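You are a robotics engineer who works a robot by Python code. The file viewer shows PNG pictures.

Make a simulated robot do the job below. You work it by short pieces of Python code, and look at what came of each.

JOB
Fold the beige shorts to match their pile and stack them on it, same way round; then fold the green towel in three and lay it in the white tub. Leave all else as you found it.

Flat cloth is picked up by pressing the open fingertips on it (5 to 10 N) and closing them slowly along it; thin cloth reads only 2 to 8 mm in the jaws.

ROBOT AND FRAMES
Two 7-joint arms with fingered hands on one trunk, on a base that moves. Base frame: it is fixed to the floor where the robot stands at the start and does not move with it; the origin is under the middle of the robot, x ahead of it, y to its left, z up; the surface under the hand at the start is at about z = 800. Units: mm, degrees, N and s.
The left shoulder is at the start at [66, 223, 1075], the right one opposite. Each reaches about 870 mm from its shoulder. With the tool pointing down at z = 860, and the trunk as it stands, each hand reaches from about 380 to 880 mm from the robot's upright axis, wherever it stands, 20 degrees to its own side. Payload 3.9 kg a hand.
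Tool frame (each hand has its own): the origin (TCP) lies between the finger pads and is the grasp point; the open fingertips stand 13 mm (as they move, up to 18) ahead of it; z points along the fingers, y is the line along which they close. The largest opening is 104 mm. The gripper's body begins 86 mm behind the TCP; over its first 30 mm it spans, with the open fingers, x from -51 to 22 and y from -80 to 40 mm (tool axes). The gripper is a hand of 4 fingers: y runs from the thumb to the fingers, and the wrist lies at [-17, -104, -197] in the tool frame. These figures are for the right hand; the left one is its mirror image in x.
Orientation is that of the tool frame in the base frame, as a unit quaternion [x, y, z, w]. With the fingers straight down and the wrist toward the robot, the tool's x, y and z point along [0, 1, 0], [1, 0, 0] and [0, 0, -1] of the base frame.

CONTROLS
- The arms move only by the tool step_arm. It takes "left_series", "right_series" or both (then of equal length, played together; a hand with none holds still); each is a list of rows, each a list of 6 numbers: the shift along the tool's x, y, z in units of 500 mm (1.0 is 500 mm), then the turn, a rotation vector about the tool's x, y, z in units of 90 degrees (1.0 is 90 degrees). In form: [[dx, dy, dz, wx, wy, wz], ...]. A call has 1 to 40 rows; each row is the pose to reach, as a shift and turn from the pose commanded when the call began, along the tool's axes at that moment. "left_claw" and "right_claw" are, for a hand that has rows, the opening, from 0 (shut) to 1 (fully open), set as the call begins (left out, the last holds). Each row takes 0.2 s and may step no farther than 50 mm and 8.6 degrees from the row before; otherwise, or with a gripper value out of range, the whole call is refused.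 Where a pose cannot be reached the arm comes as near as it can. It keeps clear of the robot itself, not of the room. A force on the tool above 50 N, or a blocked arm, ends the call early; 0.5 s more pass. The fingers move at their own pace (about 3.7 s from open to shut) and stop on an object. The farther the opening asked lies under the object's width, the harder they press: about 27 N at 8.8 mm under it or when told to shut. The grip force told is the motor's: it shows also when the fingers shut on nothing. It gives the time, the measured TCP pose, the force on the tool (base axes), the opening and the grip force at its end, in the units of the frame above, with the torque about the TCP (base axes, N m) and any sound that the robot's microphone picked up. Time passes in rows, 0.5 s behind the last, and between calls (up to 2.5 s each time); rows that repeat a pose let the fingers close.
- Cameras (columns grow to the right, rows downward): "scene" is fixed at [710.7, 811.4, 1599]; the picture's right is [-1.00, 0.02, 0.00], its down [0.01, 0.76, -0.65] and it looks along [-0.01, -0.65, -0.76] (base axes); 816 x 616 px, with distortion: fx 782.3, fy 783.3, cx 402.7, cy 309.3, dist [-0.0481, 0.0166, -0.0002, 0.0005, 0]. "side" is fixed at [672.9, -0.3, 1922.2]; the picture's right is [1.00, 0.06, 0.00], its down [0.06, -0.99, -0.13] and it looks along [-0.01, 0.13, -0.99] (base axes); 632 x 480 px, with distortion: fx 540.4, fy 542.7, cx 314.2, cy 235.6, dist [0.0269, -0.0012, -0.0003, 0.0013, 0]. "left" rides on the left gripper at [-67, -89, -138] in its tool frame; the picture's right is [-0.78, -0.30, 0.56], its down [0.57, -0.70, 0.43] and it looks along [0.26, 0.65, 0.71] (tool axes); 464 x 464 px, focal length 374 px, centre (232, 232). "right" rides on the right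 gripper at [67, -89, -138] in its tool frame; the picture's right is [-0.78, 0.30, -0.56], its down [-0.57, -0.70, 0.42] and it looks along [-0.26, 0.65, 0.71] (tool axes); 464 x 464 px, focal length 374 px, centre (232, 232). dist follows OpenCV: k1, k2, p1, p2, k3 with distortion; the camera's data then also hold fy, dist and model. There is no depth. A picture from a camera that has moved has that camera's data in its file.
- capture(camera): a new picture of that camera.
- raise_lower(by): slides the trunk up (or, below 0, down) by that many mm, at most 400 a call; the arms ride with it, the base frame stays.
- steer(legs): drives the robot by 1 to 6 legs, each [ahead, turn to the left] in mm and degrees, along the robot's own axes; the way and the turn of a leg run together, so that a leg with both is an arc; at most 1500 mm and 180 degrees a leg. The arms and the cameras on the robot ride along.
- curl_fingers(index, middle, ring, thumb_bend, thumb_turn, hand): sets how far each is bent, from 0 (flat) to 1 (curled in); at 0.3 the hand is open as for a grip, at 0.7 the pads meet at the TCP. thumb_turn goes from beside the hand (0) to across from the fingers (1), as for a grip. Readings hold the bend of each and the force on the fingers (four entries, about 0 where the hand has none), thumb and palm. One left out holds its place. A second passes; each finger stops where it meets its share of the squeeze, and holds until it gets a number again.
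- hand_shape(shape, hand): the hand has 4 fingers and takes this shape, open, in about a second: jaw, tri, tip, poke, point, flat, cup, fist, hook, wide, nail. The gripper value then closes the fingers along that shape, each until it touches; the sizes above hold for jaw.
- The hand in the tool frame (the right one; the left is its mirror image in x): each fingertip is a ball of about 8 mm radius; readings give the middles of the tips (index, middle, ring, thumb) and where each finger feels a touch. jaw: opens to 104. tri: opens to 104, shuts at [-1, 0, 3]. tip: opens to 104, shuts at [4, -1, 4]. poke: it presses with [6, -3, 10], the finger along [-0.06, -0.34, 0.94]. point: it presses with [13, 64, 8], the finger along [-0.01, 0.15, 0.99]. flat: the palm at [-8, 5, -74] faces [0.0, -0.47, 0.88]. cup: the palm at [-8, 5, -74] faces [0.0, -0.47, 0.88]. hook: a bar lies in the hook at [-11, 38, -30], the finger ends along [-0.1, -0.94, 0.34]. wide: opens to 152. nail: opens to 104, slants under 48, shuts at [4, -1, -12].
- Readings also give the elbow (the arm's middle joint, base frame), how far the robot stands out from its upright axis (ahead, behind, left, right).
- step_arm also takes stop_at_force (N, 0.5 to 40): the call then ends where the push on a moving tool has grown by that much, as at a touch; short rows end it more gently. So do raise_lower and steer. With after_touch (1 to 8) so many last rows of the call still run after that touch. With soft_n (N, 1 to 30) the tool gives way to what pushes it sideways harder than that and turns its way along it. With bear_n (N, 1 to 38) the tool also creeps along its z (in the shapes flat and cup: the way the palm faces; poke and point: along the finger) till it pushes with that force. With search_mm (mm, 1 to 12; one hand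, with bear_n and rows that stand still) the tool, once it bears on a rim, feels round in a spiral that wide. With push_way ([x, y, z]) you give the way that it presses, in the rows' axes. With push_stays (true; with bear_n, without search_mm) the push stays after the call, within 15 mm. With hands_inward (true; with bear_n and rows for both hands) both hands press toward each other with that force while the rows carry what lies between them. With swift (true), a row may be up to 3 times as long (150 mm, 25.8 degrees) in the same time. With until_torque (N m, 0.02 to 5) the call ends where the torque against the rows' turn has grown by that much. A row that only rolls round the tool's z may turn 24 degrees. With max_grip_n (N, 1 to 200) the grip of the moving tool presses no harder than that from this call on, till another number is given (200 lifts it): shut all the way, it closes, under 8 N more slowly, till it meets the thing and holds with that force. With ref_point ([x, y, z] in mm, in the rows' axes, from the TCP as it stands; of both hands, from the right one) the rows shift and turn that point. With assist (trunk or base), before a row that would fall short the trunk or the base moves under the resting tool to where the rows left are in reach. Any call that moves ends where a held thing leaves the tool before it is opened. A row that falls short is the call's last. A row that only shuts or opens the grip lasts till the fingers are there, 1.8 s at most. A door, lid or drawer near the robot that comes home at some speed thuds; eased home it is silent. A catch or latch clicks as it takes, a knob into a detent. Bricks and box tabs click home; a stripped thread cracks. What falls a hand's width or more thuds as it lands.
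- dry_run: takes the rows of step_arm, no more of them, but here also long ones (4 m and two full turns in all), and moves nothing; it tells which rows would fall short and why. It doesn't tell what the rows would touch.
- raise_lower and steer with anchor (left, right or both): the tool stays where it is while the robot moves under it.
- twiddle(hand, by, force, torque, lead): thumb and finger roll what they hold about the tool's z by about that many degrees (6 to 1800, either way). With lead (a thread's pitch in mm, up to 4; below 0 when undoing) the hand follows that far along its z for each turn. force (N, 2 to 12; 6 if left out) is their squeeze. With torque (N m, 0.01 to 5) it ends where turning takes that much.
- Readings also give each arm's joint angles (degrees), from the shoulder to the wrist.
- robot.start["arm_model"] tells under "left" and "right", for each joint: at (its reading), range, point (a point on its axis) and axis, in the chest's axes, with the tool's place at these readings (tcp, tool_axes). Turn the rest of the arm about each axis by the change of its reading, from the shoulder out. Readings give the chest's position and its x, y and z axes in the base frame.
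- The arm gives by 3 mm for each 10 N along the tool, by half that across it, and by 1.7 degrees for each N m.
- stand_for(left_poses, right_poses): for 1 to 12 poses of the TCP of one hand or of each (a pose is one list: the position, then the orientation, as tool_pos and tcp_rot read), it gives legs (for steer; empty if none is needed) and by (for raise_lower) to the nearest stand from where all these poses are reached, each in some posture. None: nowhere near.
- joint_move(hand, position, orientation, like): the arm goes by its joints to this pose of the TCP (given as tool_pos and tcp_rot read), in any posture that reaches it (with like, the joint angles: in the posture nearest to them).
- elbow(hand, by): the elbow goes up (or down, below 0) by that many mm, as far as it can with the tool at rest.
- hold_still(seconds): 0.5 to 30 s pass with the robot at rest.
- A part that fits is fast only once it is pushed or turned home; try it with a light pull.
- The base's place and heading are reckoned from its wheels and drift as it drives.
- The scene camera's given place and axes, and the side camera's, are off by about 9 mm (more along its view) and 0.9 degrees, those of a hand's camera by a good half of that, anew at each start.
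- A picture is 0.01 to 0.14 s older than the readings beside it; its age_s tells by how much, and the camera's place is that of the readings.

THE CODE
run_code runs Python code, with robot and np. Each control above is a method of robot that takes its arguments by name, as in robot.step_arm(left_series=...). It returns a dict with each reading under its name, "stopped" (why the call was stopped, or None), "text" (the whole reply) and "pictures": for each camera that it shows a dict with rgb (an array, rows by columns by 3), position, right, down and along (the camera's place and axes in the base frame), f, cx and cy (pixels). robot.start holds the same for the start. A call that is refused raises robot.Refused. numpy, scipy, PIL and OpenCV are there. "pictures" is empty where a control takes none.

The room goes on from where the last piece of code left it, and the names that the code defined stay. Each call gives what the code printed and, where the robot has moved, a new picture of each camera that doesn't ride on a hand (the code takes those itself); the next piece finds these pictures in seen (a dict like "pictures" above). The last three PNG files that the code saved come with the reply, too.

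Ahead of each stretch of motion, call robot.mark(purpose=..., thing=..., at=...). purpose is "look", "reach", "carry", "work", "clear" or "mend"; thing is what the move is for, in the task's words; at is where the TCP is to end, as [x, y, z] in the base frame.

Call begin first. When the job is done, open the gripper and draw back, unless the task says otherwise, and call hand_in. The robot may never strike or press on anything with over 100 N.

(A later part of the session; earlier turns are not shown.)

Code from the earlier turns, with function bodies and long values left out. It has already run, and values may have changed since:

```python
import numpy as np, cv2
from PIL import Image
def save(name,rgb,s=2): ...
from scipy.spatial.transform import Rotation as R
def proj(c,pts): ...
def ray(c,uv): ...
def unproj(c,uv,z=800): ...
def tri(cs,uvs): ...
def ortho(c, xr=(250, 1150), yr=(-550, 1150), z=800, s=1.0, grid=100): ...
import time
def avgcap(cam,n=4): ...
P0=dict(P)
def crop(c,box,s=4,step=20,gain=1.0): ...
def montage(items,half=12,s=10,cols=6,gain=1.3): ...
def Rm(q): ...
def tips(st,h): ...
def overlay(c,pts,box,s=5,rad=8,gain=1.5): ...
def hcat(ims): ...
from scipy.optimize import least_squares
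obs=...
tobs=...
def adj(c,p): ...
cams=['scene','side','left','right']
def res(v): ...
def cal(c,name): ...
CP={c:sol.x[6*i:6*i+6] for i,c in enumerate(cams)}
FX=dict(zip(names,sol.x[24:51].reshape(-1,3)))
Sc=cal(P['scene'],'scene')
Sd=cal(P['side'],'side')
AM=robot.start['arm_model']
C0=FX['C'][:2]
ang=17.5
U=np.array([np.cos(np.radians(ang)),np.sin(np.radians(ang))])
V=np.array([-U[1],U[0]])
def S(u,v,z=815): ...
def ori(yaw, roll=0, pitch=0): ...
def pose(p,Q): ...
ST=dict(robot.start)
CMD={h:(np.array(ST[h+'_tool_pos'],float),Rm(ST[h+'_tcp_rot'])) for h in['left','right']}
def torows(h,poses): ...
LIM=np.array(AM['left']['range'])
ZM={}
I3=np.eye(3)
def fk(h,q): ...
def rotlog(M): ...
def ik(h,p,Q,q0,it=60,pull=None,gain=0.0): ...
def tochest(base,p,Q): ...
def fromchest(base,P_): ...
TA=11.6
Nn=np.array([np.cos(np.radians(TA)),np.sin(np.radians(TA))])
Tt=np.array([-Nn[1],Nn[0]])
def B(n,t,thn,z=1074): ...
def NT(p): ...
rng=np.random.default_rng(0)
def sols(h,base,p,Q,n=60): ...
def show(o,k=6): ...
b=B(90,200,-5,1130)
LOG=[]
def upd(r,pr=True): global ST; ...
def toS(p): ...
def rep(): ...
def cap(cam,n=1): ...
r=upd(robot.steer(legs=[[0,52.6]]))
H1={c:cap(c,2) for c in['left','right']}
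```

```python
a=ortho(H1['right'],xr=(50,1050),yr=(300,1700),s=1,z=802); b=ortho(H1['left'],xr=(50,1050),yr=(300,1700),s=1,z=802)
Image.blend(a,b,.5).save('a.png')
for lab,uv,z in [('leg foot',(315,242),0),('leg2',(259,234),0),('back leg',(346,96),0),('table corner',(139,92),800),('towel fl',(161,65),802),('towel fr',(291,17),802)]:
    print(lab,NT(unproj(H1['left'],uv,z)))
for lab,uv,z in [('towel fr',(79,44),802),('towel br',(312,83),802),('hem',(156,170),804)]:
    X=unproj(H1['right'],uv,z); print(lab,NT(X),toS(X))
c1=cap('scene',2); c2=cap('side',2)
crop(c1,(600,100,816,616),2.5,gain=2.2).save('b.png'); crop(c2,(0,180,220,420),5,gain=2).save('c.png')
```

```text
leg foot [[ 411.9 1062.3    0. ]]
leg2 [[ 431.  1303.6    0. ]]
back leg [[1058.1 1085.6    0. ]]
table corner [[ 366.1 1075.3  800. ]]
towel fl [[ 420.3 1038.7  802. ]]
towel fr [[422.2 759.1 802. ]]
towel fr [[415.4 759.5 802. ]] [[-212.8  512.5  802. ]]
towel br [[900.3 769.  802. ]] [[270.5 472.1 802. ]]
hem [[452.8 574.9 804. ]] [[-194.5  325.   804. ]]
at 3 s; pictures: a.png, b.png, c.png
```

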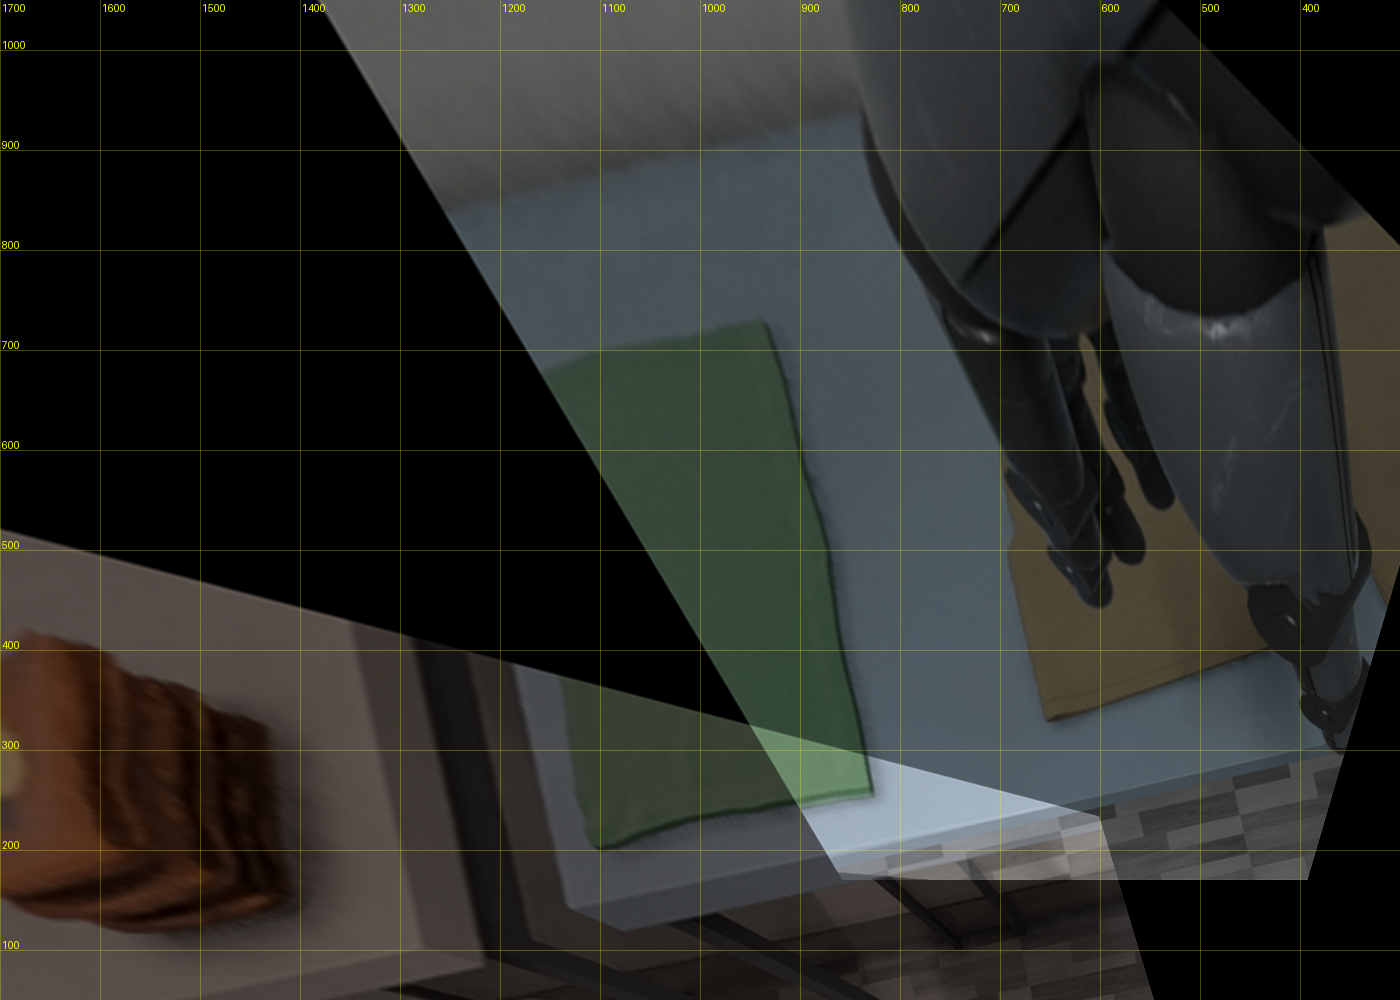

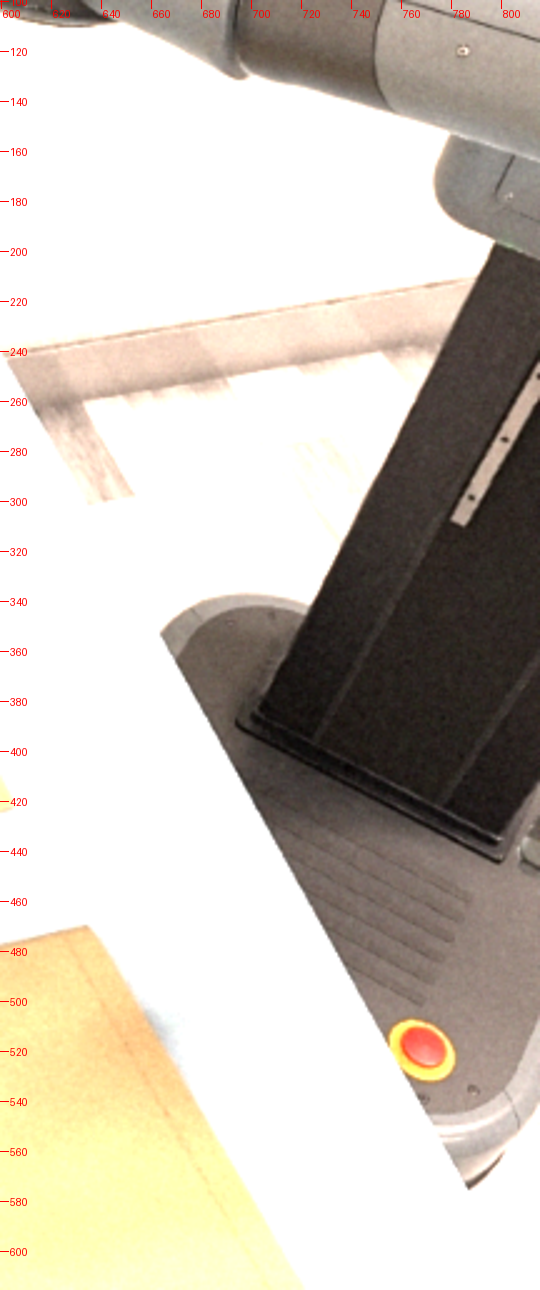

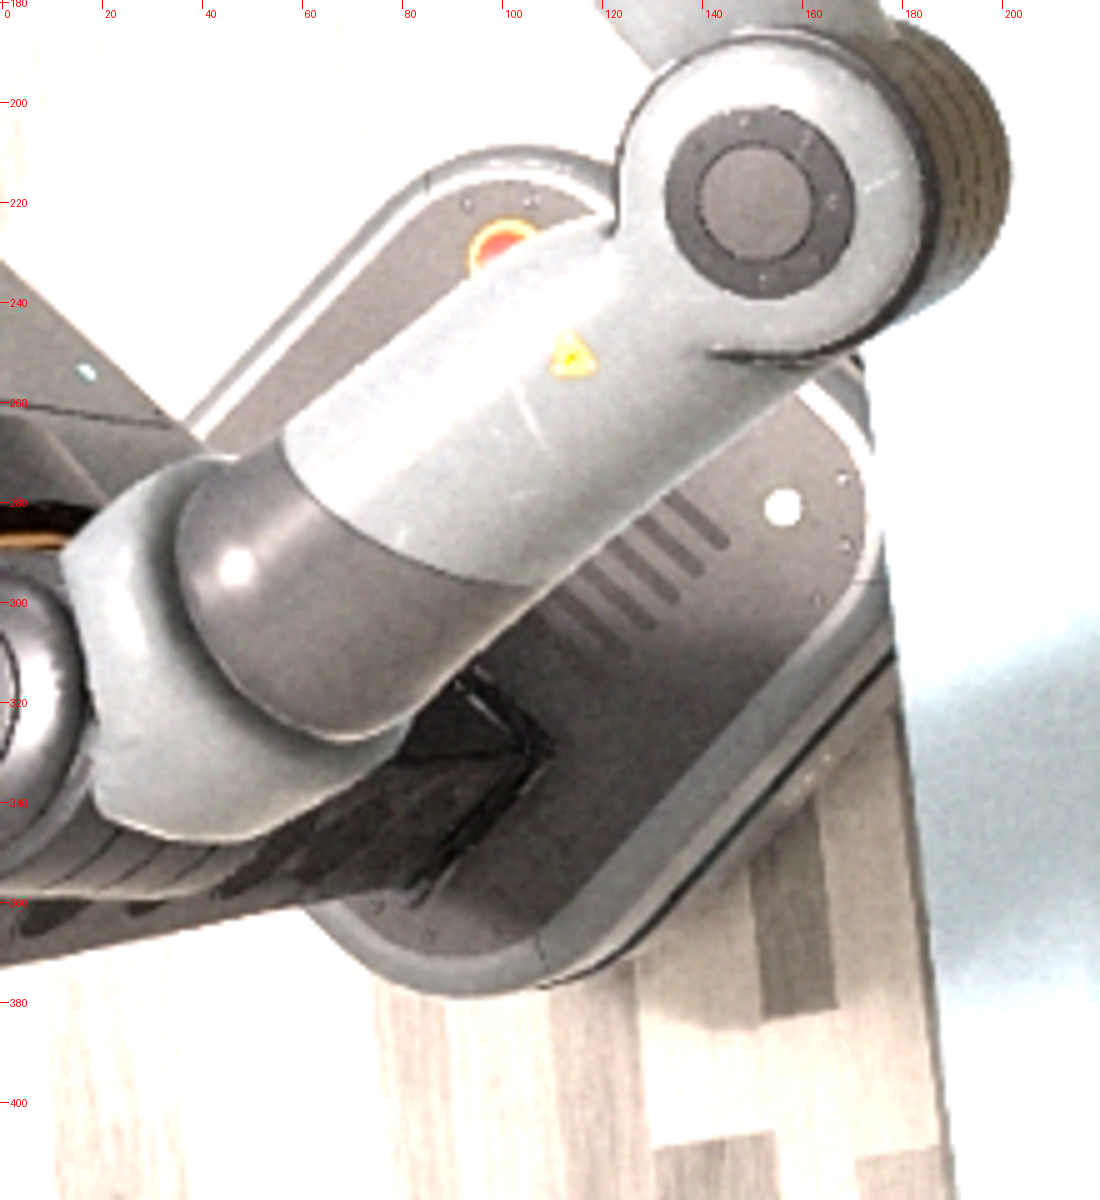

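```python
def curbase():
    a=np.array(ST['chest axes'][0]); c=ST['chest position']
    return (c[0],c[1],np.degrees(np.arctan2(a[1],a[0])),c[2])
bb=curbase(); print(bb)
X,e=tri([c1,c2],[(700,384),(106,330)]); print('column corner',X,e,tochest((bb[0],bb[1],bb[2],0),X,I3)[0])
X2=unproj(c1,(798,436),X[2])[0]; print(tochest((bb[0],bb[1],bb[2],0),X2,I3)[0])
X2=unproj(c2,(83,357),X[2])[0]; print(tochest((bb[0],bb[1],bb[2],0),X2,I3)[0])
X,e=tri([c1,c2],[(768,518),(100,230)]); print('button',X,e,tochest((bb[0],bb[1],bb[2],0),X,I3)[0])
X,e=tri([Sc,Sd],[(797,113),(1,329)]); print('led',X,e)
X,e=tri([Sc,Sd],[(797,113),(10,314)]); print('led',X,e)
for z in [850,900,950,1000]:
    print(z,unproj(Sc,(781,118),z),unproj(Sd,(6,345),z),unproj(Sd,(25,222),z))
crop(P0['scene'],(700,0,816,260),4,gain=2).save('a.png')
crop(P0['side'],(0,190,100,380),5,gain=2).save('b.png')
```

```text
(0.2, -0.1, np.float64(53.572434677645155), 1074.0)
column corner [  45.8 -113.2  264.8] [0.8088471069109169, 0.8088471069110239] [ -63.9 -103.9  264.8]
[-57.6 107.5 264.8]
[-165.9 -105.4  264.8]
button [ -4.6 188.9 260.6] [0.830339181646408, 0.8303391816464868] [149.2 116.1 260.6]
led [131.9 -74.3 969.9] [0.21554510847617428, 0.21554510847627098]
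led [152.1 -46.7 988.9] [1.985548750549865, 1.985548750549771]
850 [[  54.7 -229.3  850. ]] [[  77.4 -113.1  850. ]] [[ 83.9 129.  850. ]]
900 [[  98.3 -159.8  900. ]] [[ 105.1 -108.   900. ]] [[111.3 122.9 900. ]]
950 [[141.8 -90.2 950. ]] [[ 132.8 -102.9  950. ]] [[138.7 116.8 950. ]]
1000 [[ 185.4  -20.7 1000. ]] [[ 160.5  -97.8 1000. ]] [[ 166.1  110.7 1000. ]]
at 3 s; pictures: a.png, b.png
```

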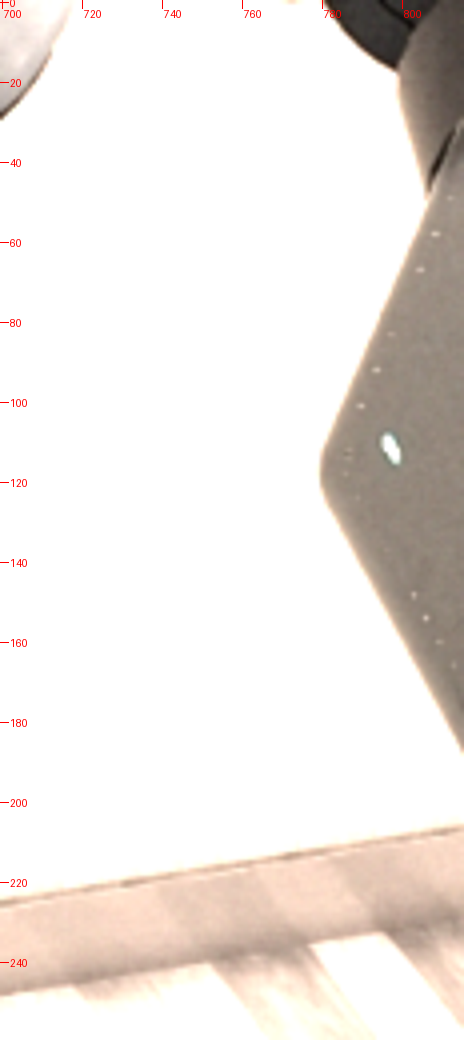

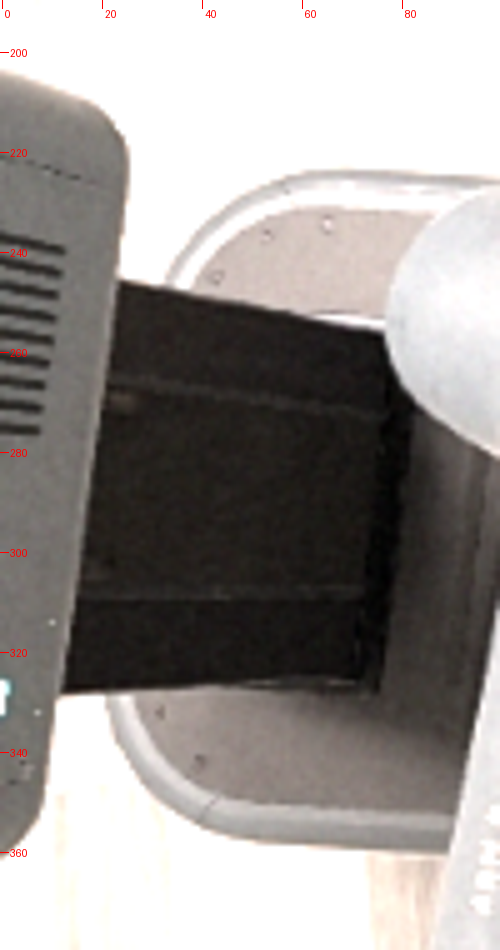

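```python
def caps(h,q):
    p,Q,pts,ax=fk(h,q); sx=1 if h=='right' else -1
    fa=pts[5]-ax[5]*((pts[5]-pts[4])@ax[5])   # end of the forearm on its axis
    wo=pts[5]+(pts[5]-fa)*0.15
    T=lambda x,y,z:p+Q@np.array([sx*x,y,z])
    return [(pts[1],pts[3],50),(pts[3],fa,46),(fa,wo,48),(pts[5],T(-15,-62,-140),42),(T(-14,-55,-130),T(-13,10,-85),38),(T(-12,30,-60),T(-10,10,-15),28),(T(67,-89,-138),T(60,-89,-140),24)]
def segd(a,b,c,d):
    u=b-a;v=d-c;w=a-c;A=u@u;Bq=u@v;Cq=v@v;D=u@w;E=v@w;den=A*Cq-Bq*Bq
    s=np.clip((Bq*E-Cq*D)/den,0,1) if den>1e-6 else 0.
    t=np.clip((Bq*s+E)/Cq,0,1); s=np.clip((Bq*t-D)/A,0,1)
    return np.linalg.norm(w+s*u-t*v)
def armclear(cl,cr): return min(segd(a,b,c,d)-r1-r2 for a,b,r1 in cl for c,d,r2 in cr)
BOX=(np.array([-170,-145,-134.]),np.array([133,145,300.]))
def chestclear(cs):
    m=1e9
    for i,(a,b,r) in enumerate(cs):
        for s in (np.linspace(.55,1,3) if i==0 else np.linspace(0,1,5)):
            p=a+s*(b-a); m=min(m,np.linalg.norm(np.maximum(0,np.maximum(BOX[0]-p,p-BOX[1])))-r)
    return m
def roomclear(cs,base):
    m=1e9; w=1e9
    for a,b,r in cs[:4]+cs[6:]:
        for p in NT(fromchest(base,np.array([a,(a+b)/2,b]))):
            m=min(m,np.hypot(max(0,381-p[0]),max(0,p[2]-800))-r); w=min(w,1110-p[0]-r,p[1]+615-r)
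    return m,w
QN={'left':np.array([50,35,-55,90,55,-55,10.]),'right':np.array([50,35,-55,90,55,-55,10.])}
def margin(q): return np.min(np.minimum(q-LIM[:,0],LIM[:,1]-q))
def evalpose(base,L,Rr,q0=None,pr=True,lab=''):
    out={};cs={}
    for h,T in(('left',L),('right',Rr)):
        pc,Qc=tochest(base,*T); q,e,a,pts=ik(h,pc,Qc,QN[h] if q0 is None else q0[h],it=50,pull=QN[h],gain=.25)
        cs[h]=caps(h,q); out[h]=q
        if pr: print(lab,h[0],'err %.0f/%.0f'%(e,a),'m %.0f'%margin(q),q.round().astype(int),'chest %.0f'%chestclear(cs[h]),'table %.0f wall %.0f'%roomclear(cs[h],base),'elb',NT(fromchest(base,pts[3])).round().astype(int))
    if pr: print(lab,'   arm-arm %.0f'%armclear(cs['left'],cs['right']))
    return out
U3=np.r_[U,0];V3=np.r_[V,0]
def rollU(Q,a): # turn about the centre seam so that the fingers point to the left (a>0)
    return R.from_rotvec(np.radians(a)*U3).as_matrix()@Q
print(rollU(ori(ang),30)[:,2])
for n0,t0,th0,th1,z in[(250,50,58,0,1150),(250,110,50,-5,1150),(280,60,55,0,1180),(223,200,42,-15,1130)]:
    print('=====',n0,t0,th0,th1,z)
    evalpose(B(n0,t0,th0,z),(S(-152,285),ori(ang-40)),(S(250,163),ori(ang+40)),lab='start')
    for th in(th0,th1): evalpose(B(n0,t0,th,z),(S(-135,60,980),ori(ang-40)),(S(230,30,930),ori(ang+35)),lab='mid%d'%th)
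    evalpose(B(n0,t0,th1,z),(S(-135,-262,825),rollU(ori(ang-40),25)),(S(230,-143,825),rollU(ori(ang+30),45)),lab='end')
```

```text
[-0.2  0.5 -0.9]
===== 250 50 58 0 1150
start l err 0/0 m 46 [ 44  41 -46  97  85 -69 -44] chest 120 table 113 wall 612 elb [  91  490 1011]
start r err 0/0 m 56 [ 37  51 -40  82  36 -59  47] chest 139 table 113 wall 189 elb [ 737   41 1020]
start    arm-arm 244
mid58 l err 0/0 m 16 [ 59  36 -51 128  77 -74   3] chest 112 table 278 wall 572 elb [ 153  509 1057]
mid58 r err 0/0 m 32 [ 13  60  -6 112  40 -80  43] chest 163 table 165 wall 200 elb [ 727  -70 1015]
mid58    arm-arm 151
mid0 l err 66/10 m 0 [-66  79  69 144 114 -58 -11] chest 174 table 285 wall 498 elb [ 204  542 1189]
mid0 r err 3/0 m 8 [ 96 -15 -78  22  82 -48  19] chest 32 table 227 wall 202 elb [ 566   15 1147]
mid0    arm-arm 111
end l err 0/0 m 3 [  43   20  -82  127   18 -112   60] chest 20 table 101 wall 524 elb [536 317 951]
end r err 0/0 m 38 [ 43  15 -37  67  82 -34  -7] chest 66 table 51 wall 177 elb [ 550 -201  963]
end    arm-arm 44
===== 250 110 50 -5 1150
start l err 0/0 m 28 [ 35  55 -47 116  82 -61 -32] chest 145 table 113 wall 612 elb [  72  569 1025]
start r err 0/0 m 56 [ 38  49 -42  86  36 -59  44] chest 134 table 113 wall 189 elb [ 726   45 1012]
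start    arm-arm 244
mid50 l err 0/0 m 5 [ 56  40 -53 139  68 -75  17] chest 110 table 264 wall 572 elb [ 194  582 1052]
mid50 r err 0/0 m 29 [ 16  63 -12 115  44 -76  42] chest 165 table 179 wall 200 elb [ 715  -70 1029]
mid50    arm-arm 151
mid-5 l err 136/10 m 0 [  -1  -23   -9  144  -18 -115  -37] chest -32 table 40 wall 454 elb [352 207 885]
mid-5 r err 0/0 m 15 [ 85  -8 -60  42  58 -56  21] chest 45 table 228 wall 200 elb [ 582    2 1115]
mid-5    arm-arm 57
end l err 0/0 m 1 [  46   13  -81  119   21 -114   64] chest 30 table 104 wall 498 elb [562 314 954]
end r err 0/0 m 36 [ 45  13 -32  63  86 -41 -16] chest 63 table 51 wall 177 elb [ 531 -157  966]
end    arm-arm 21
===== 280 60 55 0 1180
start l err 0/0 m 40 [ 36  49 -46 104  85 -64 -45] chest 134 table 113 wall 612 elb [  89  499 1038]
start r err 0/0 m 56 [ 35  46 -42  83  30 -59  49] chest 129 table 113 wall 189 elb [ 750   38 1027]
start    arm-arm 244
mid55 l err 0/0 m 7 [ 52  44 -53 137  72 -71   5] chest 125 table 278 wall 572 elb [ 153  525 1075]
mid55 r err 0/0 m 28 [ 13  58 -13 116  35 -78  47] chest 159 table 182 wall 200 elb [ 744  -81 1032]
mid55    arm-arm 152
mid0 l err 85/13 m 0 [-66  75  61 144 113 -56 -19] chest 171 table 271 wall 483 elb [ 218  547 1205]
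mid0 r err 0/0 m 16 [ 79  -7 -63  48  49 -57  31] chest 45 table 228 wall 200 elb [ 621  -33 1120]
mid0    arm-arm 114
end l err 0/0 m 4 [  39   17  -87  124   12 -111   61] chest 5 table 111 wall 515 elb [545 317 961]
end r err 0/0 m 41 [ 37  18 -39  73  80 -31  -7] chest 68 table 51 wall 177 elb [ 556 -210  973]
end    arm-arm 53
===== 223 200 42 -15 1130
start l err 0/0 m 12 [ 33  64 -51 132  70 -54 -10] chest 157 table 113 wall 612 elb [  77  684 1027]
start r err 0/0 m 54 [ 38  52 -42  90  42 -59  37] chest 139 table 113 wall 189 elb [ 691   60 1004]
start    arm-arm 244
mid42 l err 0/0 m 4 [ 61  31 -57 140  59 -81  34] chest 68 table 204 wall 572 elb [ 279  654 1033]
mid42 r err 0/0 m 30 [ 18  69 -13 114  53 -72  35] chest 172 table 187 wall 200 elb [ 668  -51 1037]
mid42    arm-arm 149
mid-15 l err 112/13 m 0 [  -5  -23  -36  144  -42 -115  -18] chest -39 table 45 wall 506 elb [317 272 870]
mid-15 r err 2/0 m 6 [ 98 -17 -67  21  85 -51  -1] chest 29 table 228 wall 202 elb [ 516   92 1138]
mid-15    arm-arm -1
end l err 0/0 m 1 [  53    9  -74  108   28 -114   68] chest 52 table 110 wall 481 elb [579 313 960]
end r err 6/0 m 23 [ 65   0 -16  27  91 -56 -40] chest 57 table 52 wall 184 elb [ 519  -43 1027]
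end    arm-arm -76
at 3 s; pictures: none, as the robot has not moved
```

```python
def score(base,frames,det=False):
    q={h:QN[h].copy() for h in QN}; sc=[]
    for L,Rr in frames:
        cs={}; s=[]
        for h,T in(('left',L),('right',Rr)):
            pc,Qc=tochest(base,*T); q[h],e,a,pts=ik(h,pc,Qc,q[h],it=25,pull=QN[h],gain=.25)
            cs[h]=caps(h,q[h])
            s+= [margin(q[h])*3-e*2-a*4, (q[h][3]-20)*3, chestclear(cs[h]), roomclear(cs[h],base)[0]]
        s.append(armclear(cs['left'],cs['right'])); sc.append(s)
    sc=np.array(sc)
    return sc if det else sc.min()
def frames(yl=-40,yr=30,rl=10,rr=45):
    return [((S(-152,285),ori(ang-35)),(S(250,163),ori(ang+45))),
            ((S(-135,60,980),ori(ang+(yl-35)/2)),(S(230,30,930),ori(ang+(45+yr)/2))),
            ((S(-135,-262,825),rollU(ori(ang+yl),rl)),(S(230,-143,825),rollU(ori(ang+yr),rr)))]
t=time.time(); resu=[]
for n0 in(200,250,300):
  for t0 in(30,90,150,210):
    for th in(20,30,40,50):
      for z in(1130,1220,1300):
        resu.append((score(B(n0,t0,th,z),frames()),n0,t0,th,z))
resu.sort(reverse=True); print(time.time()-t)
for r_ in resu[:10]: print(np.round(r_))
print(score(B(*resu[0][1:]),frames(),True))
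```

```text
4.0419440269470215
[  12.  300.   30.   50. 1300.]
[   9.  250.   30.   40. 1220.]
[   8.  250.   30.   50. 1220.]
[   4.  200.   30.   40. 1130.]
[   4.  200.   30.   50. 1130.]
[   3.  200.   30.   50. 1220.]
[   3.  300.   30.   50. 1220.]
[   1.  200.   90.   40. 1130.]
[   0.  200.   90.   30. 1130.]
[  -1.  300.   90.   40. 1300.]
[[158.5 213.5 134.5 113.  144.3  92.1  85.3 113.  249.2]
 [ 22.4 349.6 119.5 278.  128.5 243.5 138.6 228.  157.6]
 [ 72.8 237.4  12.1 129.8 154.  218.  161.   50.9 123.7]]
at 3 s; pictures: none, as the robot has not moved
```

```python
def frames2(yl0,yl,yr0,yr,rl,rr,hm=150):
    return [((S(-152,285),ori(ang+yl0)),(S(250,163),ori(ang+yr0))),
            ((S(-135,120,815+hm*.9),ori(ang+yl0+(yl-yl0)*.3)),(S(230,70,815+hm*.7),ori(ang+yr0+(yr-yr0)*.3))),
            ((S(-135,-60,815+hm),rollU(ori(ang+yl0+(yl-yl0)*.6),rl*.4)),(S(230,-30,815+hm*.7),rollU(ori(ang+yr0+(yr-yr0)*.6),rr*.4))),
            ((S(-135,-262,825),rollU(ori(ang+yl),rl)),(S(230,-143,825),rollU(ori(ang+yr),rr)))]
lo=np.array([150,-120,15,1080,-60,-70,20,0,0,25]); hi=np.array([320,150,65,1350,-20,-10,55,50,30,45])
def f(x): return score(B(*x[:4]),frames2(*x[4:]))
best=np.array([250,0,40,1220,-35,-40,40,30,10,35.]); bs=f(best); t=time.time()
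for i in range(1500):
    x=np.clip(best+(hi-lo)*rng.normal(size=10)*.12*(rng.random(10)<.5),lo,hi); s=f(x)
    if s>bs: best,bs=x,s
print(time.time()-t,bs,best); print(score(B(*best[:4]),frames2(*best[4:]),True))
for L_,R_ in frames2(*best[4:]): evalpose(B(*best[:4]),L_,R_)
```

```text
52.34796071052551 54.75263437924423 [ 285.4  -58.8   56.1 1230.8  -45.3  -70.    48.3   37.6    0.    41.6]
[[116.2 126.  105.1 113.  109.5  55.5  91.7 113.  252.1]
 [110.9 261.1 125.2 248.  157.  202.7 135.4 218.  184.3]
 [ 54.9 317.1 113.4 263.  111.6 260.4 139.3 180.3 155. ]
 [ 99.  273.   55.2 123.  126.7 245.3 142.5  54.8 126.3]]
 l err 0/0 m 39 [ 46  33 -39  62  89 -76 -76] chest 105 table 113 wall 605 elb [ 180  379 1083]
 r err 0/0 m 37 [ 57  25 -58  39  45 -40  35] chest 92 table 113 wall 180 elb [ 706   66 1105]
    arm-arm 252
 l err 0/0 m 37 [ 45  44 -43 107  90 -77 -45] chest 125 table 248 wall 566 elb [ 131  392 1104]
 r err 0/0 m 52 [ 39  49 -41  88  37 -63  46] chest 135 table 218 wall 194 elb [ 769  -68 1101]
    arm-arm 184
 l err 0/0 m 18 [ 50  38 -58 126  81 -71 -24] chest 113 table 263 wall 540 elb [ 171  392 1102]
 r err 0/0 m 37 [  6  45 -11 107  29 -53  38] chest 137 table 176 wall 183 elb [ 707 -186 1026]
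    arm-arm 155
 l err 0/0 m 33 [ 49  12 -88 111  55 -56 -15] chest 55 table 123 wall 509 elb [ 266  316 1042]
 r err 0/0 m 42 [-19  46  -3 102  65 -10  11] chest 141 table 55 wall 171 elb [ 647 -289 1033]
    arm-arm 126
at 3 s; pictures: none, as the robot has not moved
```

```python
tb=B(272,-55,56,1230)
print(score(tb,frames2(-45,-70,48,38,0,40),True))
def legs_to(x,y,th,back=False):
    x0,y0,th0,_=curbase(); d=np.hypot(x-x0,y-y0); a=np.degrees(np.arctan2(y-y0,x-x0))
    if back: a+=180; d=-d
    w=lambda t:float((t+180)%360-180)
    return [[0.,w(a-th0)],[float(d),0.],[0.,w(th-a)]]
lg=legs_to(*tb[:3]); print(lg)
upd(robot.raise_lower(by=156),False)
r=upd(robot.steer(legs=lg))
print(curbase(),NT(np.array(ST['chest position'])))
H2={c:cap(c,2) for c in['left','right']}
save('a.png',np.hstack([H2['left']['rgb'],H2['right']['rgb']]),1.6)
```

```text
[[118.1 122.9 102.6 113.   96.6  42.6  90.8 113.  251.8]
 [114.3 256.8 122.  248.  160.6 197.8 136.6 218.  183.6]
 [ 61.5 310.5 109.3 263.  117.  255.  143.6 189.  155. ]
 [ 99.3 264.6  50.7 123.  131.6 240.4 148.5  58.1 126.6]]
[[0.0, -53.38305898949858], [277.30526826900194, 0.0], [0.0, 67.41062431185341]]
t 12.9 stopped None base [274.5, -6.4, 68.6] chest [276.0, -6.3, 1229.9] out [580.0, 240.0, 520.0, 350.0]
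  left [-6.8, 510.1, 1116.2] S [-557.2  288.2 1116.2] F [0.2, 0.0, 0.5] w 103.7 g 0.1 ff [0.0, 0.0, 0.1, 0.1, 0.0, 0.1]
     q [-9.6, 45.6, 46.6, 138.7, 66.5, -105.4, 10.6] elbow [-121.1, 199.9, 1043.1]
  right [401.3, 483.0, 1157.7] S [-176.1  139.7 1157.7] F [-0.3, 0.0, -0.3] w 103.7 g 0.0 ff [0.1, 0.1, 0.0, 0.0, 0.0, 0.0]
     q [96.9, 41.5, -64.1, 99.3, -110.8, 92.4, -103.4] elbow [681.0, 221.9, 1324.0]
(276.0, -6.3, np.float64(68.43265798318936), 1229.9) [ 269.1  -61.7 1229.9]
at 13 s; pictures: scene, side, a.png
```

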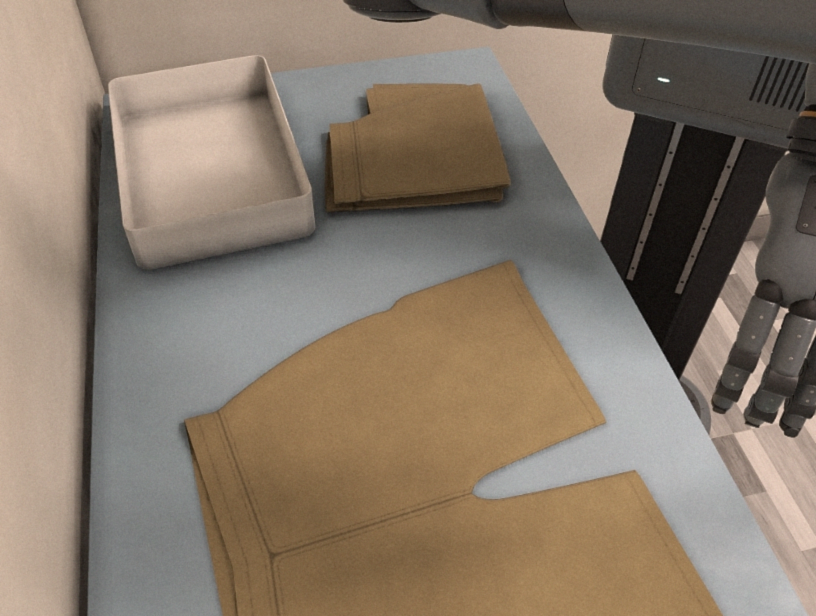

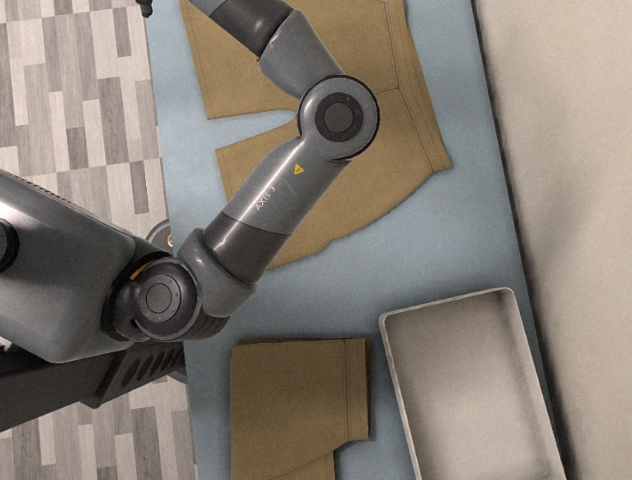

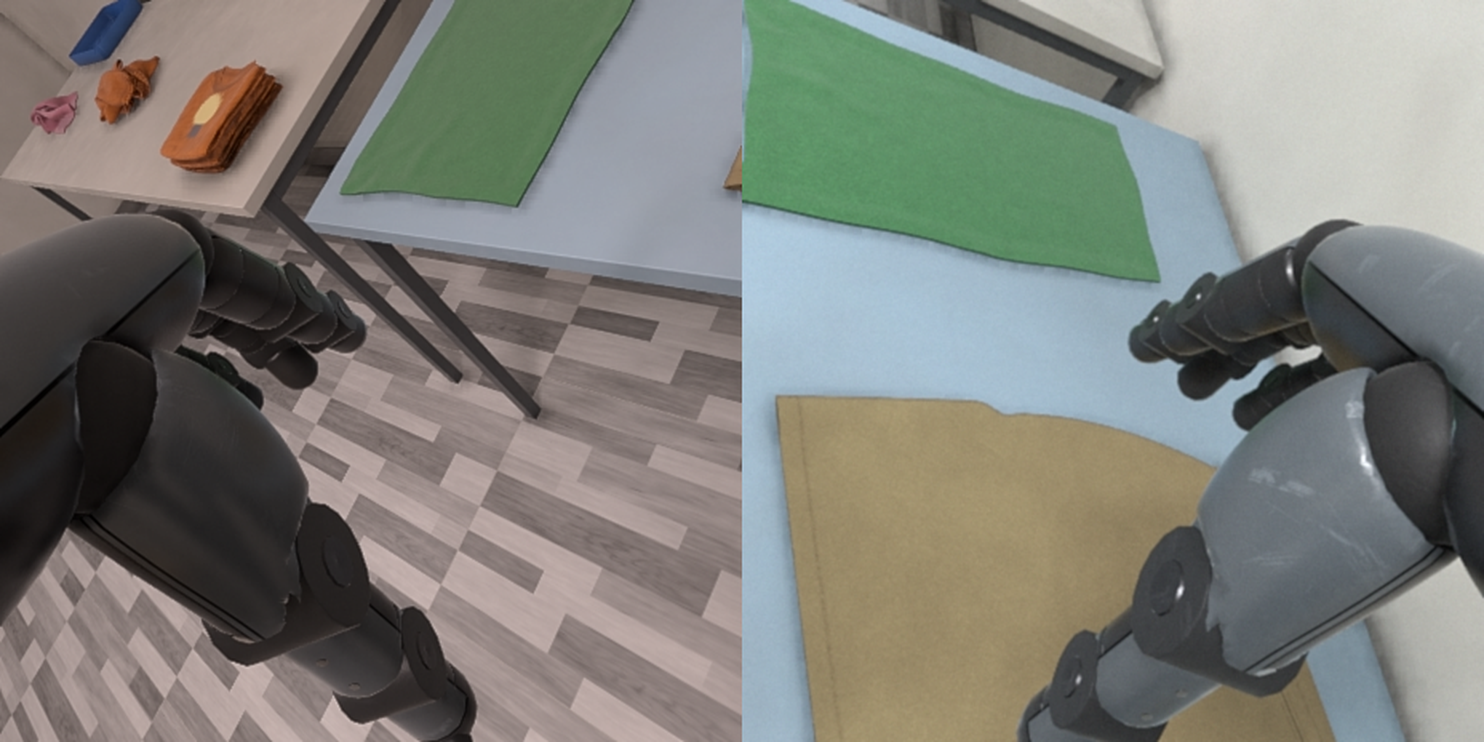

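```python
c1=cap('scene',2)
overlay(c1,tips(ST,'right'),(690,360,816,460),8).save('a.png')
print('hem corner by right cam',toS(unproj(H2['right'],(21.5,247),804)))
def simjm(h,p,Q,like,n=11):
    b=curbase(); q0=np.array(ST[h+'_joint angles']); q1,e,a,_=ik(h,*tochest(b,p,Q),like,it=50,pull=like,gain=.25); print('goal',q1.round(),e,a)
    o='left' if h=='right' else 'right'; co=caps(o,ST[o+'_joint angles'])
    for s in np.linspace(0,1,n):
        q=q0+s*(q1-q0); pp,QQ,pts,_=fk(h,q); cs=caps(h,q)
        print(' %.1f'%s,NT(fromchest(b,pp)).round(),'elbow',NT(fromchest(b,pts[3])).round(),'room %.0f %.0f'%roomclear(cs,b),'chest %.0f'%chestclear(cs),'other %.0f'%armclear(cs,co))
    return q1
qR=simjm('right',S(240,152,900),ori(ang+48),np.array([57,28,-58,45,45,-45,35.]))
qL=simjm('left',S(-160,292,900),ori(ang-45),np.array([50,35,-45,70,89,-72,-70.]))
```

```text
hem corner by right cam [[-207.   320.3  804. ]]
goal [ 56.  38. -53.  60.  45. -52.  39.] 1.2710574864626038e-13 0.0
 0.0 [ 490.  392. 1158.] elbow [ 712.   80. 1324.] room 402 348 chest 106 other 242
 0.1 [ 421.  404. 1162.] elbow [ 718.   80. 1304.] room 401 342 chest 109 other 257
 0.2 [ 374.  427. 1204.] elbow [ 723.   79. 1283.] room 399 337 chest 112 other 247
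 0.3 [ 371.  468. 1267.] elbow [ 727.   76. 1263.] room 398 333 chest 114 other 238
 0.4 [ 422.  520. 1324.] elbow [ 731.   73. 1243.] room 393 329 chest 116 other 284
 0.5 [ 518.  573. 1346.] elbow [ 733.   68. 1223.] room 373 327 chest 117 other 342
 0.6 [ 640.  608. 1319.] elbow [ 735.   61. 1203.] room 353 325 chest 117 other 343
 0.7 [ 759.  613. 1244.] elbow [ 736.   54. 1183.] room 333 324 chest 117 other 343
 0.8 [ 851.  584. 1134.] elbow [ 736.   45. 1163.] room 299 273 chest 117 other 343
 0.9 [ 899.  525. 1012.] elbow [ 735.   36. 1145.] room 257 221 chest 117 other 344
 1.0 [903. 447. 900.] elbow [ 733.   25. 1126.] room 198 190 chest 116 other 344
goal [ 53.  39. -41.  69.  95. -80. -69.] 2.5579538487363607e-13 0.0
 0.0 [  96.  501. 1116.] elbow [ -78.  220. 1043.] room 443 681 chest 150 other 242
 0.1 [ 142.  521. 1090.] elbow [ -57.  244. 1037.] room 433 683 chest 147 other 235
 0.2 [ 192.  536. 1065.] elbow [ -35.  268. 1034.] room 424 685 chest 144 other 220
 0.3 [ 244.  544. 1042.] elbow [ -11.  290. 1035.] room 390 686 chest 140 other 205
 0.4 [ 296.  547. 1020.] elbow [  13.  311. 1039.] room 345 688 chest 135 other 190
 0.5 [346. 545. 999.] elbow [  37.  330. 1046.] room 304 690 chest 130 other 179
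 0.6 [390. 540. 978.] elbow [  61.  348. 1056.] room 271 691 chest 126 other 164
 0.7 [428. 535. 957.] elbow [  85.  363. 1068.] room 246 693 chest 123 other 153
 0.8 [457. 532. 936.] elbow [ 108.  377. 1083.] room 226 664 chest 121 other 138
 0.9 [478. 535. 917.] elbow [ 131.  388. 1101.] room 210 636 chest 119 other 125
 1.0 [491. 546. 900.] elbow [ 152.  396. 1120.] room 198 616 chest 117 other 120
at 13 s; pictures: a.png
```

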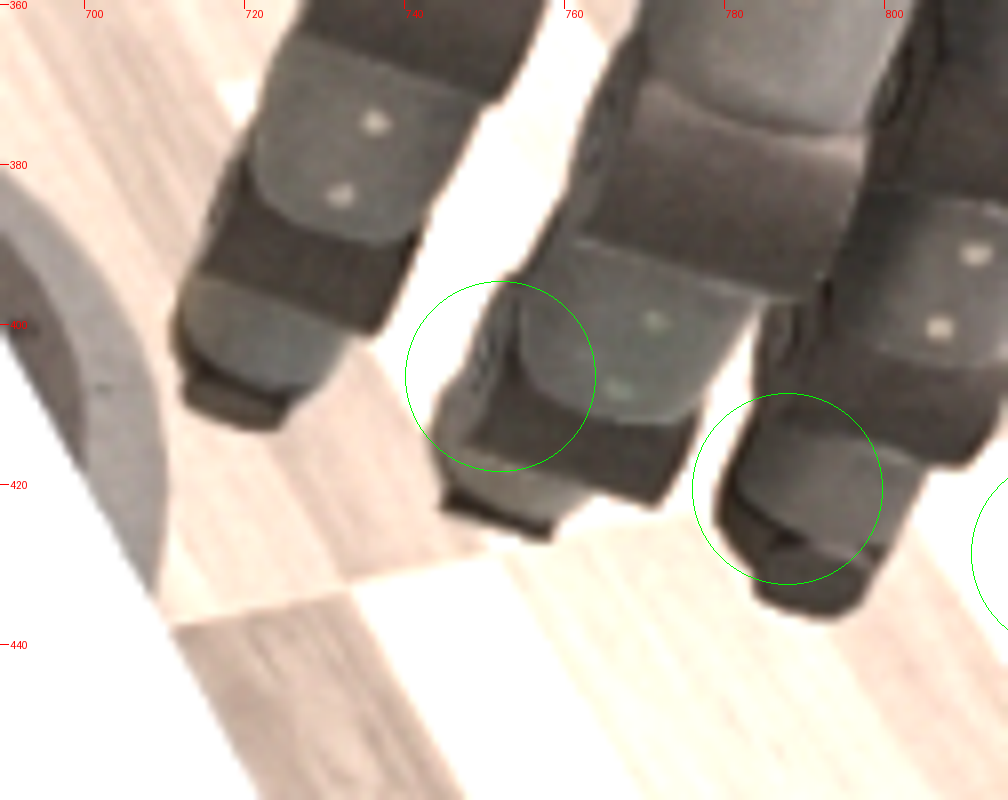

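```python
DR=np.zeros(3); DRC=np.array([276.,-6.3,0])
def Zr(a): return R.from_euler('z',a,degrees=True).as_matrix()
def t2w(p,dr=None):
    dr=DR if dr is None else dr
    return (np.asarray(p,float)-DRC)@Zr(dr[2]).T+DRC+[dr[0],dr[1],0]
def w2t(p): return (np.asarray(p,float)-DRC-[DR[0],DR[1],0])@Zr(DR[2])+DRC
def camw(c,dr=None):
    dr=DR if dr is None else dr
    d=dict(c); d['position']=t2w(c['position'],dr)
    for k in['right','down','along']: d[k]=Zr(dr[2])@np.asarray(c[k])
    return d
items=[(H2['right'],(21.5,247),'hem'),(H2['right'],(260.5,176),'tbr'),(H2['right'],(234,79),'tbl'),(H2['left'],(452.5,117),'hem'),(H2['left'],(324.5,128.5),'tfr'),(H2['left'],(213,121),'tfl'),
(H1['right'],(156,170),'hem'),(H1['right'],(312,83),'tbr'),(H1['right'],(79,44),'tfr'),(H1['left'],(291,17),'tfr'),(H1['left'],(161,65),'tfl'),(c1,(663,79),'led')]
montage(items).save('a.png')
```

```text
at 13 s; pictures: a.png
```

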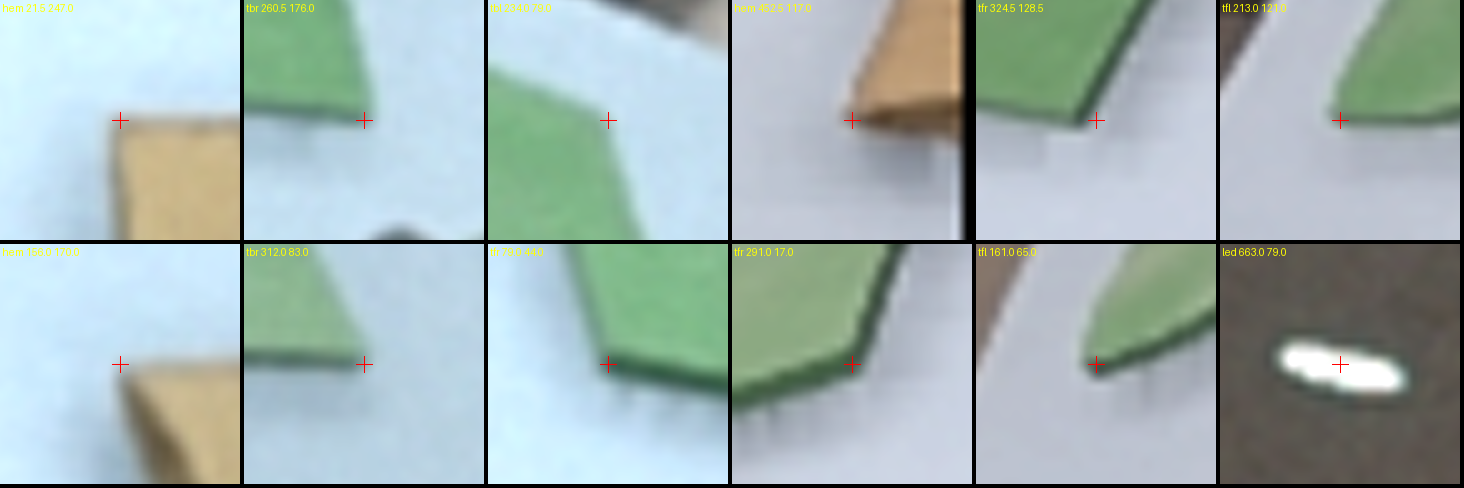

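```python
def adjc(c,p):
    d=dict(c); A=np.array([c['right'],c['down'],c['along']],float).T
    d['position']=np.asarray(c['position'],float)+A@p[:3]; A2=A@R.from_rotvec(np.radians(p[3:6])).as_matrix()
    d['right'],d['down'],d['along']=A2.T; return d
def nor(c): return {k:v for k,v in c.items() if k!='rgb'}
RAW={'scene':nor(P0['scene']),'side':nor(P0['side'])}
OBS=[]  # (camera name, raw camera, stand, landmark, uv)
for c in obs:
    for k,uv in obs[c].items(): OBS.append((c,nor(P0[c]),0,k,uv))
for c,Hh,sd,k,uv in[('right',H2,2,'G',(20.6,246.6)),('right',H2,2,'tbr',(261.4,175)),('right',H2,2,'tbl',(233.6,78.6)),('left',H2,2,'G',(451.6,116.6)),('left',H2,2,'tfr',(322.7,128)),('left',H2,2,'tfl',(211.8,120.6)),
   ('right',H1,1,'G',(156,170.3)),('right',H1,1,'tbr',(312.3,82.2)),('right',H1,1,'tfr',(78.6,43.4)),('left',H1,1,'tfr',(290.8,16)),('left',H1,1,'tfl',(159.8,64.6))]:
    OBS.append((c,nor(Hh[c]),sd,k,uv))
TOBS=[(c,0,p,uv) for c,p,uv in tobs]
T2=tips(ST,'right'); TOBS+=[('scene',2,T2[2],(723,399)),('scene',2,T2[0],(791,422))]
STANDS={0:np.zeros(3),1:np.zeros(3),2:np.array([276.,-6.3,0])}
SIG={1:(2,.6),2:(10,1.5)}
def T2W(p,sd,dr): return (np.asarray(p,float)-STANDS[sd])@Zr(dr[2]).T+STANDS[sd]+[dr[0],dr[1],0]
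def CW(c,sd,dr):
    d=dict(c); d['position']=T2W(c['position'],sd,dr)
    for k in['right','down','along']: d[k]=Zr(dr[2])@np.asarray(c[k])
    return d
def bundle():
    global CP,DRS,FX
    nm=sorted({o[3] for o in OBS}); sds=[s for s in STANDS if s]
    X0=np.array([next(unproj(o[1],o[4],823 if k[0]=='P' else 804)[0] for o in OBS if o[3]==k) for k in nm])
    def un(v): return dict(zip(cams,v[:24].reshape(4,6))),{0:np.zeros(3),**dict(zip(sds,v[24:24+3*len(sds)].reshape(-1,3)))},dict(zip(nm,v[24+3*len(sds):].reshape(-1,3)))
    def res(v):
        cp,dr,X=un(v); r=[]
        for c,raw,sd,k,uv in OBS:
            cc=adjc(raw,cp[c]); 
            if c in('left','right'): cc=CW(cc,sd,dr[sd])
            r+=list((proj(cc,X[k])-uv)/(0.6 if c in RAW else 1.2))
        for c,sd,p,uv in TOBS: r+=list((proj(adjc(RAW[c],cp[c]),T2W(p,sd,dr[sd]))-uv)/(2.0 if c=='side' else 3))
        for c in cams:
            s=1 if c in RAW else .55; r+=list(cp[c][:3]/(6*s))+list(cp[c][3:]/(.55*s))
        for s in sds: r+=[dr[s][0]/SIG[s][0],dr[s][1]/SIG[s][0],dr[s][2]/SIG[s][1]]
        for k in nm:
            if k[0]!='P': r.append((X[k][2]-804.5)/2)
        return np.array(r)
    s=least_squares(res,np.r_[np.zeros(24+3*len(sds)),X0.ravel()]); CP,DRS,FX=un(s.x)
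    with np.printoptions(precision=2): print(CP,DRS,'cost',s.cost,'max',np.abs(s.fun).max())
bundle()
for k in FX: print(k,FX[k],'S',toS(FX[k]),'NT',NT(FX[k]))
```

```text
{'scene': array([ 6.25,  0.84, -1.63,  0.15,  0.55, -0.09]), 'side': array([ 2.02,  1.43, -7.51, -0.04, -0.05,  0.13]), 'left': array([ 0.38,  0.23,  0.34, -0.35, -0.02,  0.02]), 'right': array([-3.27, -0.1 ,  2.94, -0.1 ,  0.05,  0.24])} {0: array([0., 0., 0.]), 1: array([ 0.64, -0.63, -0.96]), 2: array([ 5.38, -1.61, -1.32])} cost 11.990850625022802 max 1.6063308508618022
A [947.7 300.9 805.2] S [ 290.3 -198.3  805.2] NT [988.9 104.2 805.2]
A2 [909.3 289.7 805.4] S [ 250.3 -197.4  805.4] NT [949.  101.  805.4]
B [828.2 471.  804.2] S [227.4  -0.1 804.2] NT [906.  294.9 804.2]
C [611.1 403.1 803.8] S [ -0.    0.3 803.8] NT [679.7 271.9 803.8]
D [441.4 313.3 802.3] S [-188.9  -34.3  802.3] NT [495.4 218.1 802.3]
E [420.9 378.  803.7] S [-189.    33.6  803.7] NT [488.3 285.6 803.7]
F [526.3  42.9 806.2] S [-189.2 -317.6  806.2] NT [524.2 -63.8 806.2]
G [335.9 644.5 805.4] S [-189.9  313.4  805.4] NT [458.7 563.8 805.4]
P1 [779.  -62.8 822.3] S [  19.9 -494.5  822.3] NT [ 750.4 -218.2  822.3]
P2 [ 793.4 -256.6  823.4] S [ -24.6 -683.6  823.4] NT [ 725.6 -410.9  823.4]
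tbl [ 677.7 1182.1  804.5] S [297.7 723.3 804.5] NT [ 901.6 1021.7  804.5]
tbr [737.2 915.8 804.3] S [274.4 451.4 804.3] NT [906.3 748.8 804.3]
tfl [ 211.5 1089.1  804.8] S [-174.9  774.8  804.8] NT [ 426.1 1024.4  804.8]
tfr [267.4 818.3 804.5] S [-203.   499.7  804.5] NT [426.5 747.8 804.5]
at 13 s; pictures: none, as the robot has not moved
```

```python
SD=2; DR=DRS[2].copy(); DRC=STANDS[2].copy()
def upd(r,pr=True):
    global ST
    if 'left_tool_pos' in r:
        ST={k:v for k,v in r.items() if k!='pictures'}; LOG.append(ST)
    for h in['left','right']: CMD[h]=(t2w(ST[h+'_tool_pos']),Zr(DR[2])@Rm(ST[h+'_tcp_rot']))
    if pr: rep()
    return r
def rep():
    b=curbase()
    print('t',ST['clock'],'stopped',ST['stopped'],'base NT',NT(np.array([b[0],b[1],b[3]])),'thn %.1f'%(b[2]-TA))
    for h in['left','right']:
        print(' ',h,CMD[h][0],'S',toS(CMD[h][0]),'NT',NT(CMD[h][0])[:2],'F',ST[h+'_ft_force'],'w',ST[h+'_grip_width'],'g',ST[h+'_grasp_force'],'ff',ST[h+'_finger forces'])
        print('     q',ST[h+'_joint angles'],'elbow NT',NT(t2w(ST[h+'_elbow'])).round())
    ex={k:v for k,v in ST.items() if k not in robot.start}
    if ex: print('  extra',ex)
def curbase():
    a=np.array(ST['chest axes'][0]); c=t2w(ST['chest position'])
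    return (c[0],c[1],np.degrees(np.arctan2(a[1],a[0]))+DR[2],c[2])
def cap(cam,n=1):
    raw=avgcap(cam,n); c=adjc(raw,CP[cam])
    if cam not in RAW: c=camw(c)
    c['raw']=nor(raw); return c
def wtips(h): return CMD[h][0]+np.array(ST[h+'_fingertips'])@CMD[h][1].T
def fl(p): return [float(x) for x in p]
def mark(purpose,thing,at): robot.mark(purpose=purpose,thing=thing,at=fl(np.round(w2t(at),1)))
def jmove(h,p,Q,like):
    return upd(robot.joint_move(hand=h,position=fl(w2t(p)),orientation=fl(R.from_matrix(Zr(-DR[2])@Q).as_quat()),like=fl(like)))
upd({},False)
mark('reach','beige shorts',S(255,168,815))
jmove('right',S(240,152,900),ori(ang+48),qR)
mark('reach','beige shorts',S(-158,285,815))
jmove('left',S(-160,288,900),ori(ang-45),qL)
H3={c:cap(c,2) for c in['left','right']}
save('a.png',np.hstack([H3['left']['rgb'],H3['right']['rgb']]),1.6)
```

```text
t 17.2 stopped None base NT [ 273.5  -64.2 1229.3] thn 55.5
  left [  10.3  515.  1116.1] S [-539.4  287.7 1116.1] NT [113.7 502.4] F [0.1, 0.2, 0.1] w 103.7 g 0.0 ff [0.0, 0.0, 0.1, 0.0, 0.0, 0.0]
     q [-9.5, 45.7, 46.7, 138.7, 66.5, -105.5, 10.7] elbow NT [ -67.  225. 1043.]
  right [794.4 619.9 899.6] S [240.  152.  899.6] NT [902.9 447.5] F [-0.2, 0.0, -0.2] w 103.7 g 0.1 ff [0.0, 0.0, 0.1, 0.0, 0.0, 0.0]
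     q [56.2, 34.7, -51.6, 57.4, 42.7, -52.7, 37.4] elbow NT [ 729.   26. 1121.]
t 20.0 stopped None base NT [ 273.5  -64.3 1229.7] thn 55.5
  left [372.8 629.3 899.6] S [-159.3  287.7  899.6] NT [491.7 541.5] F [0.3, 0.3, 0.6] w 103.7 g 0.1 ff [0.0, 0.0, 0.0, 0.0, 0.0, 0.0]
     q [49.7, 40.4, -38.5, 71.8, 93.5, -80.7, -67.8] elbow NT [ 151.  394. 1114.]
  right [794.4 620.1 899.9] S [240.  152.2 899.9] NT [902.8 447.7] F [-0.3, -0.1, 0.0] w 103.7 g 0.1 ff [0.1, 0.0, 0.1, 0.0, 0.0, 0.0]
     q [56.2, 34.7, -51.7, 57.3, 42.6, -52.6, 37.4] elbow NT [ 729.   25. 1122.]
at 20 s; pictures: scene, side, a.png
```

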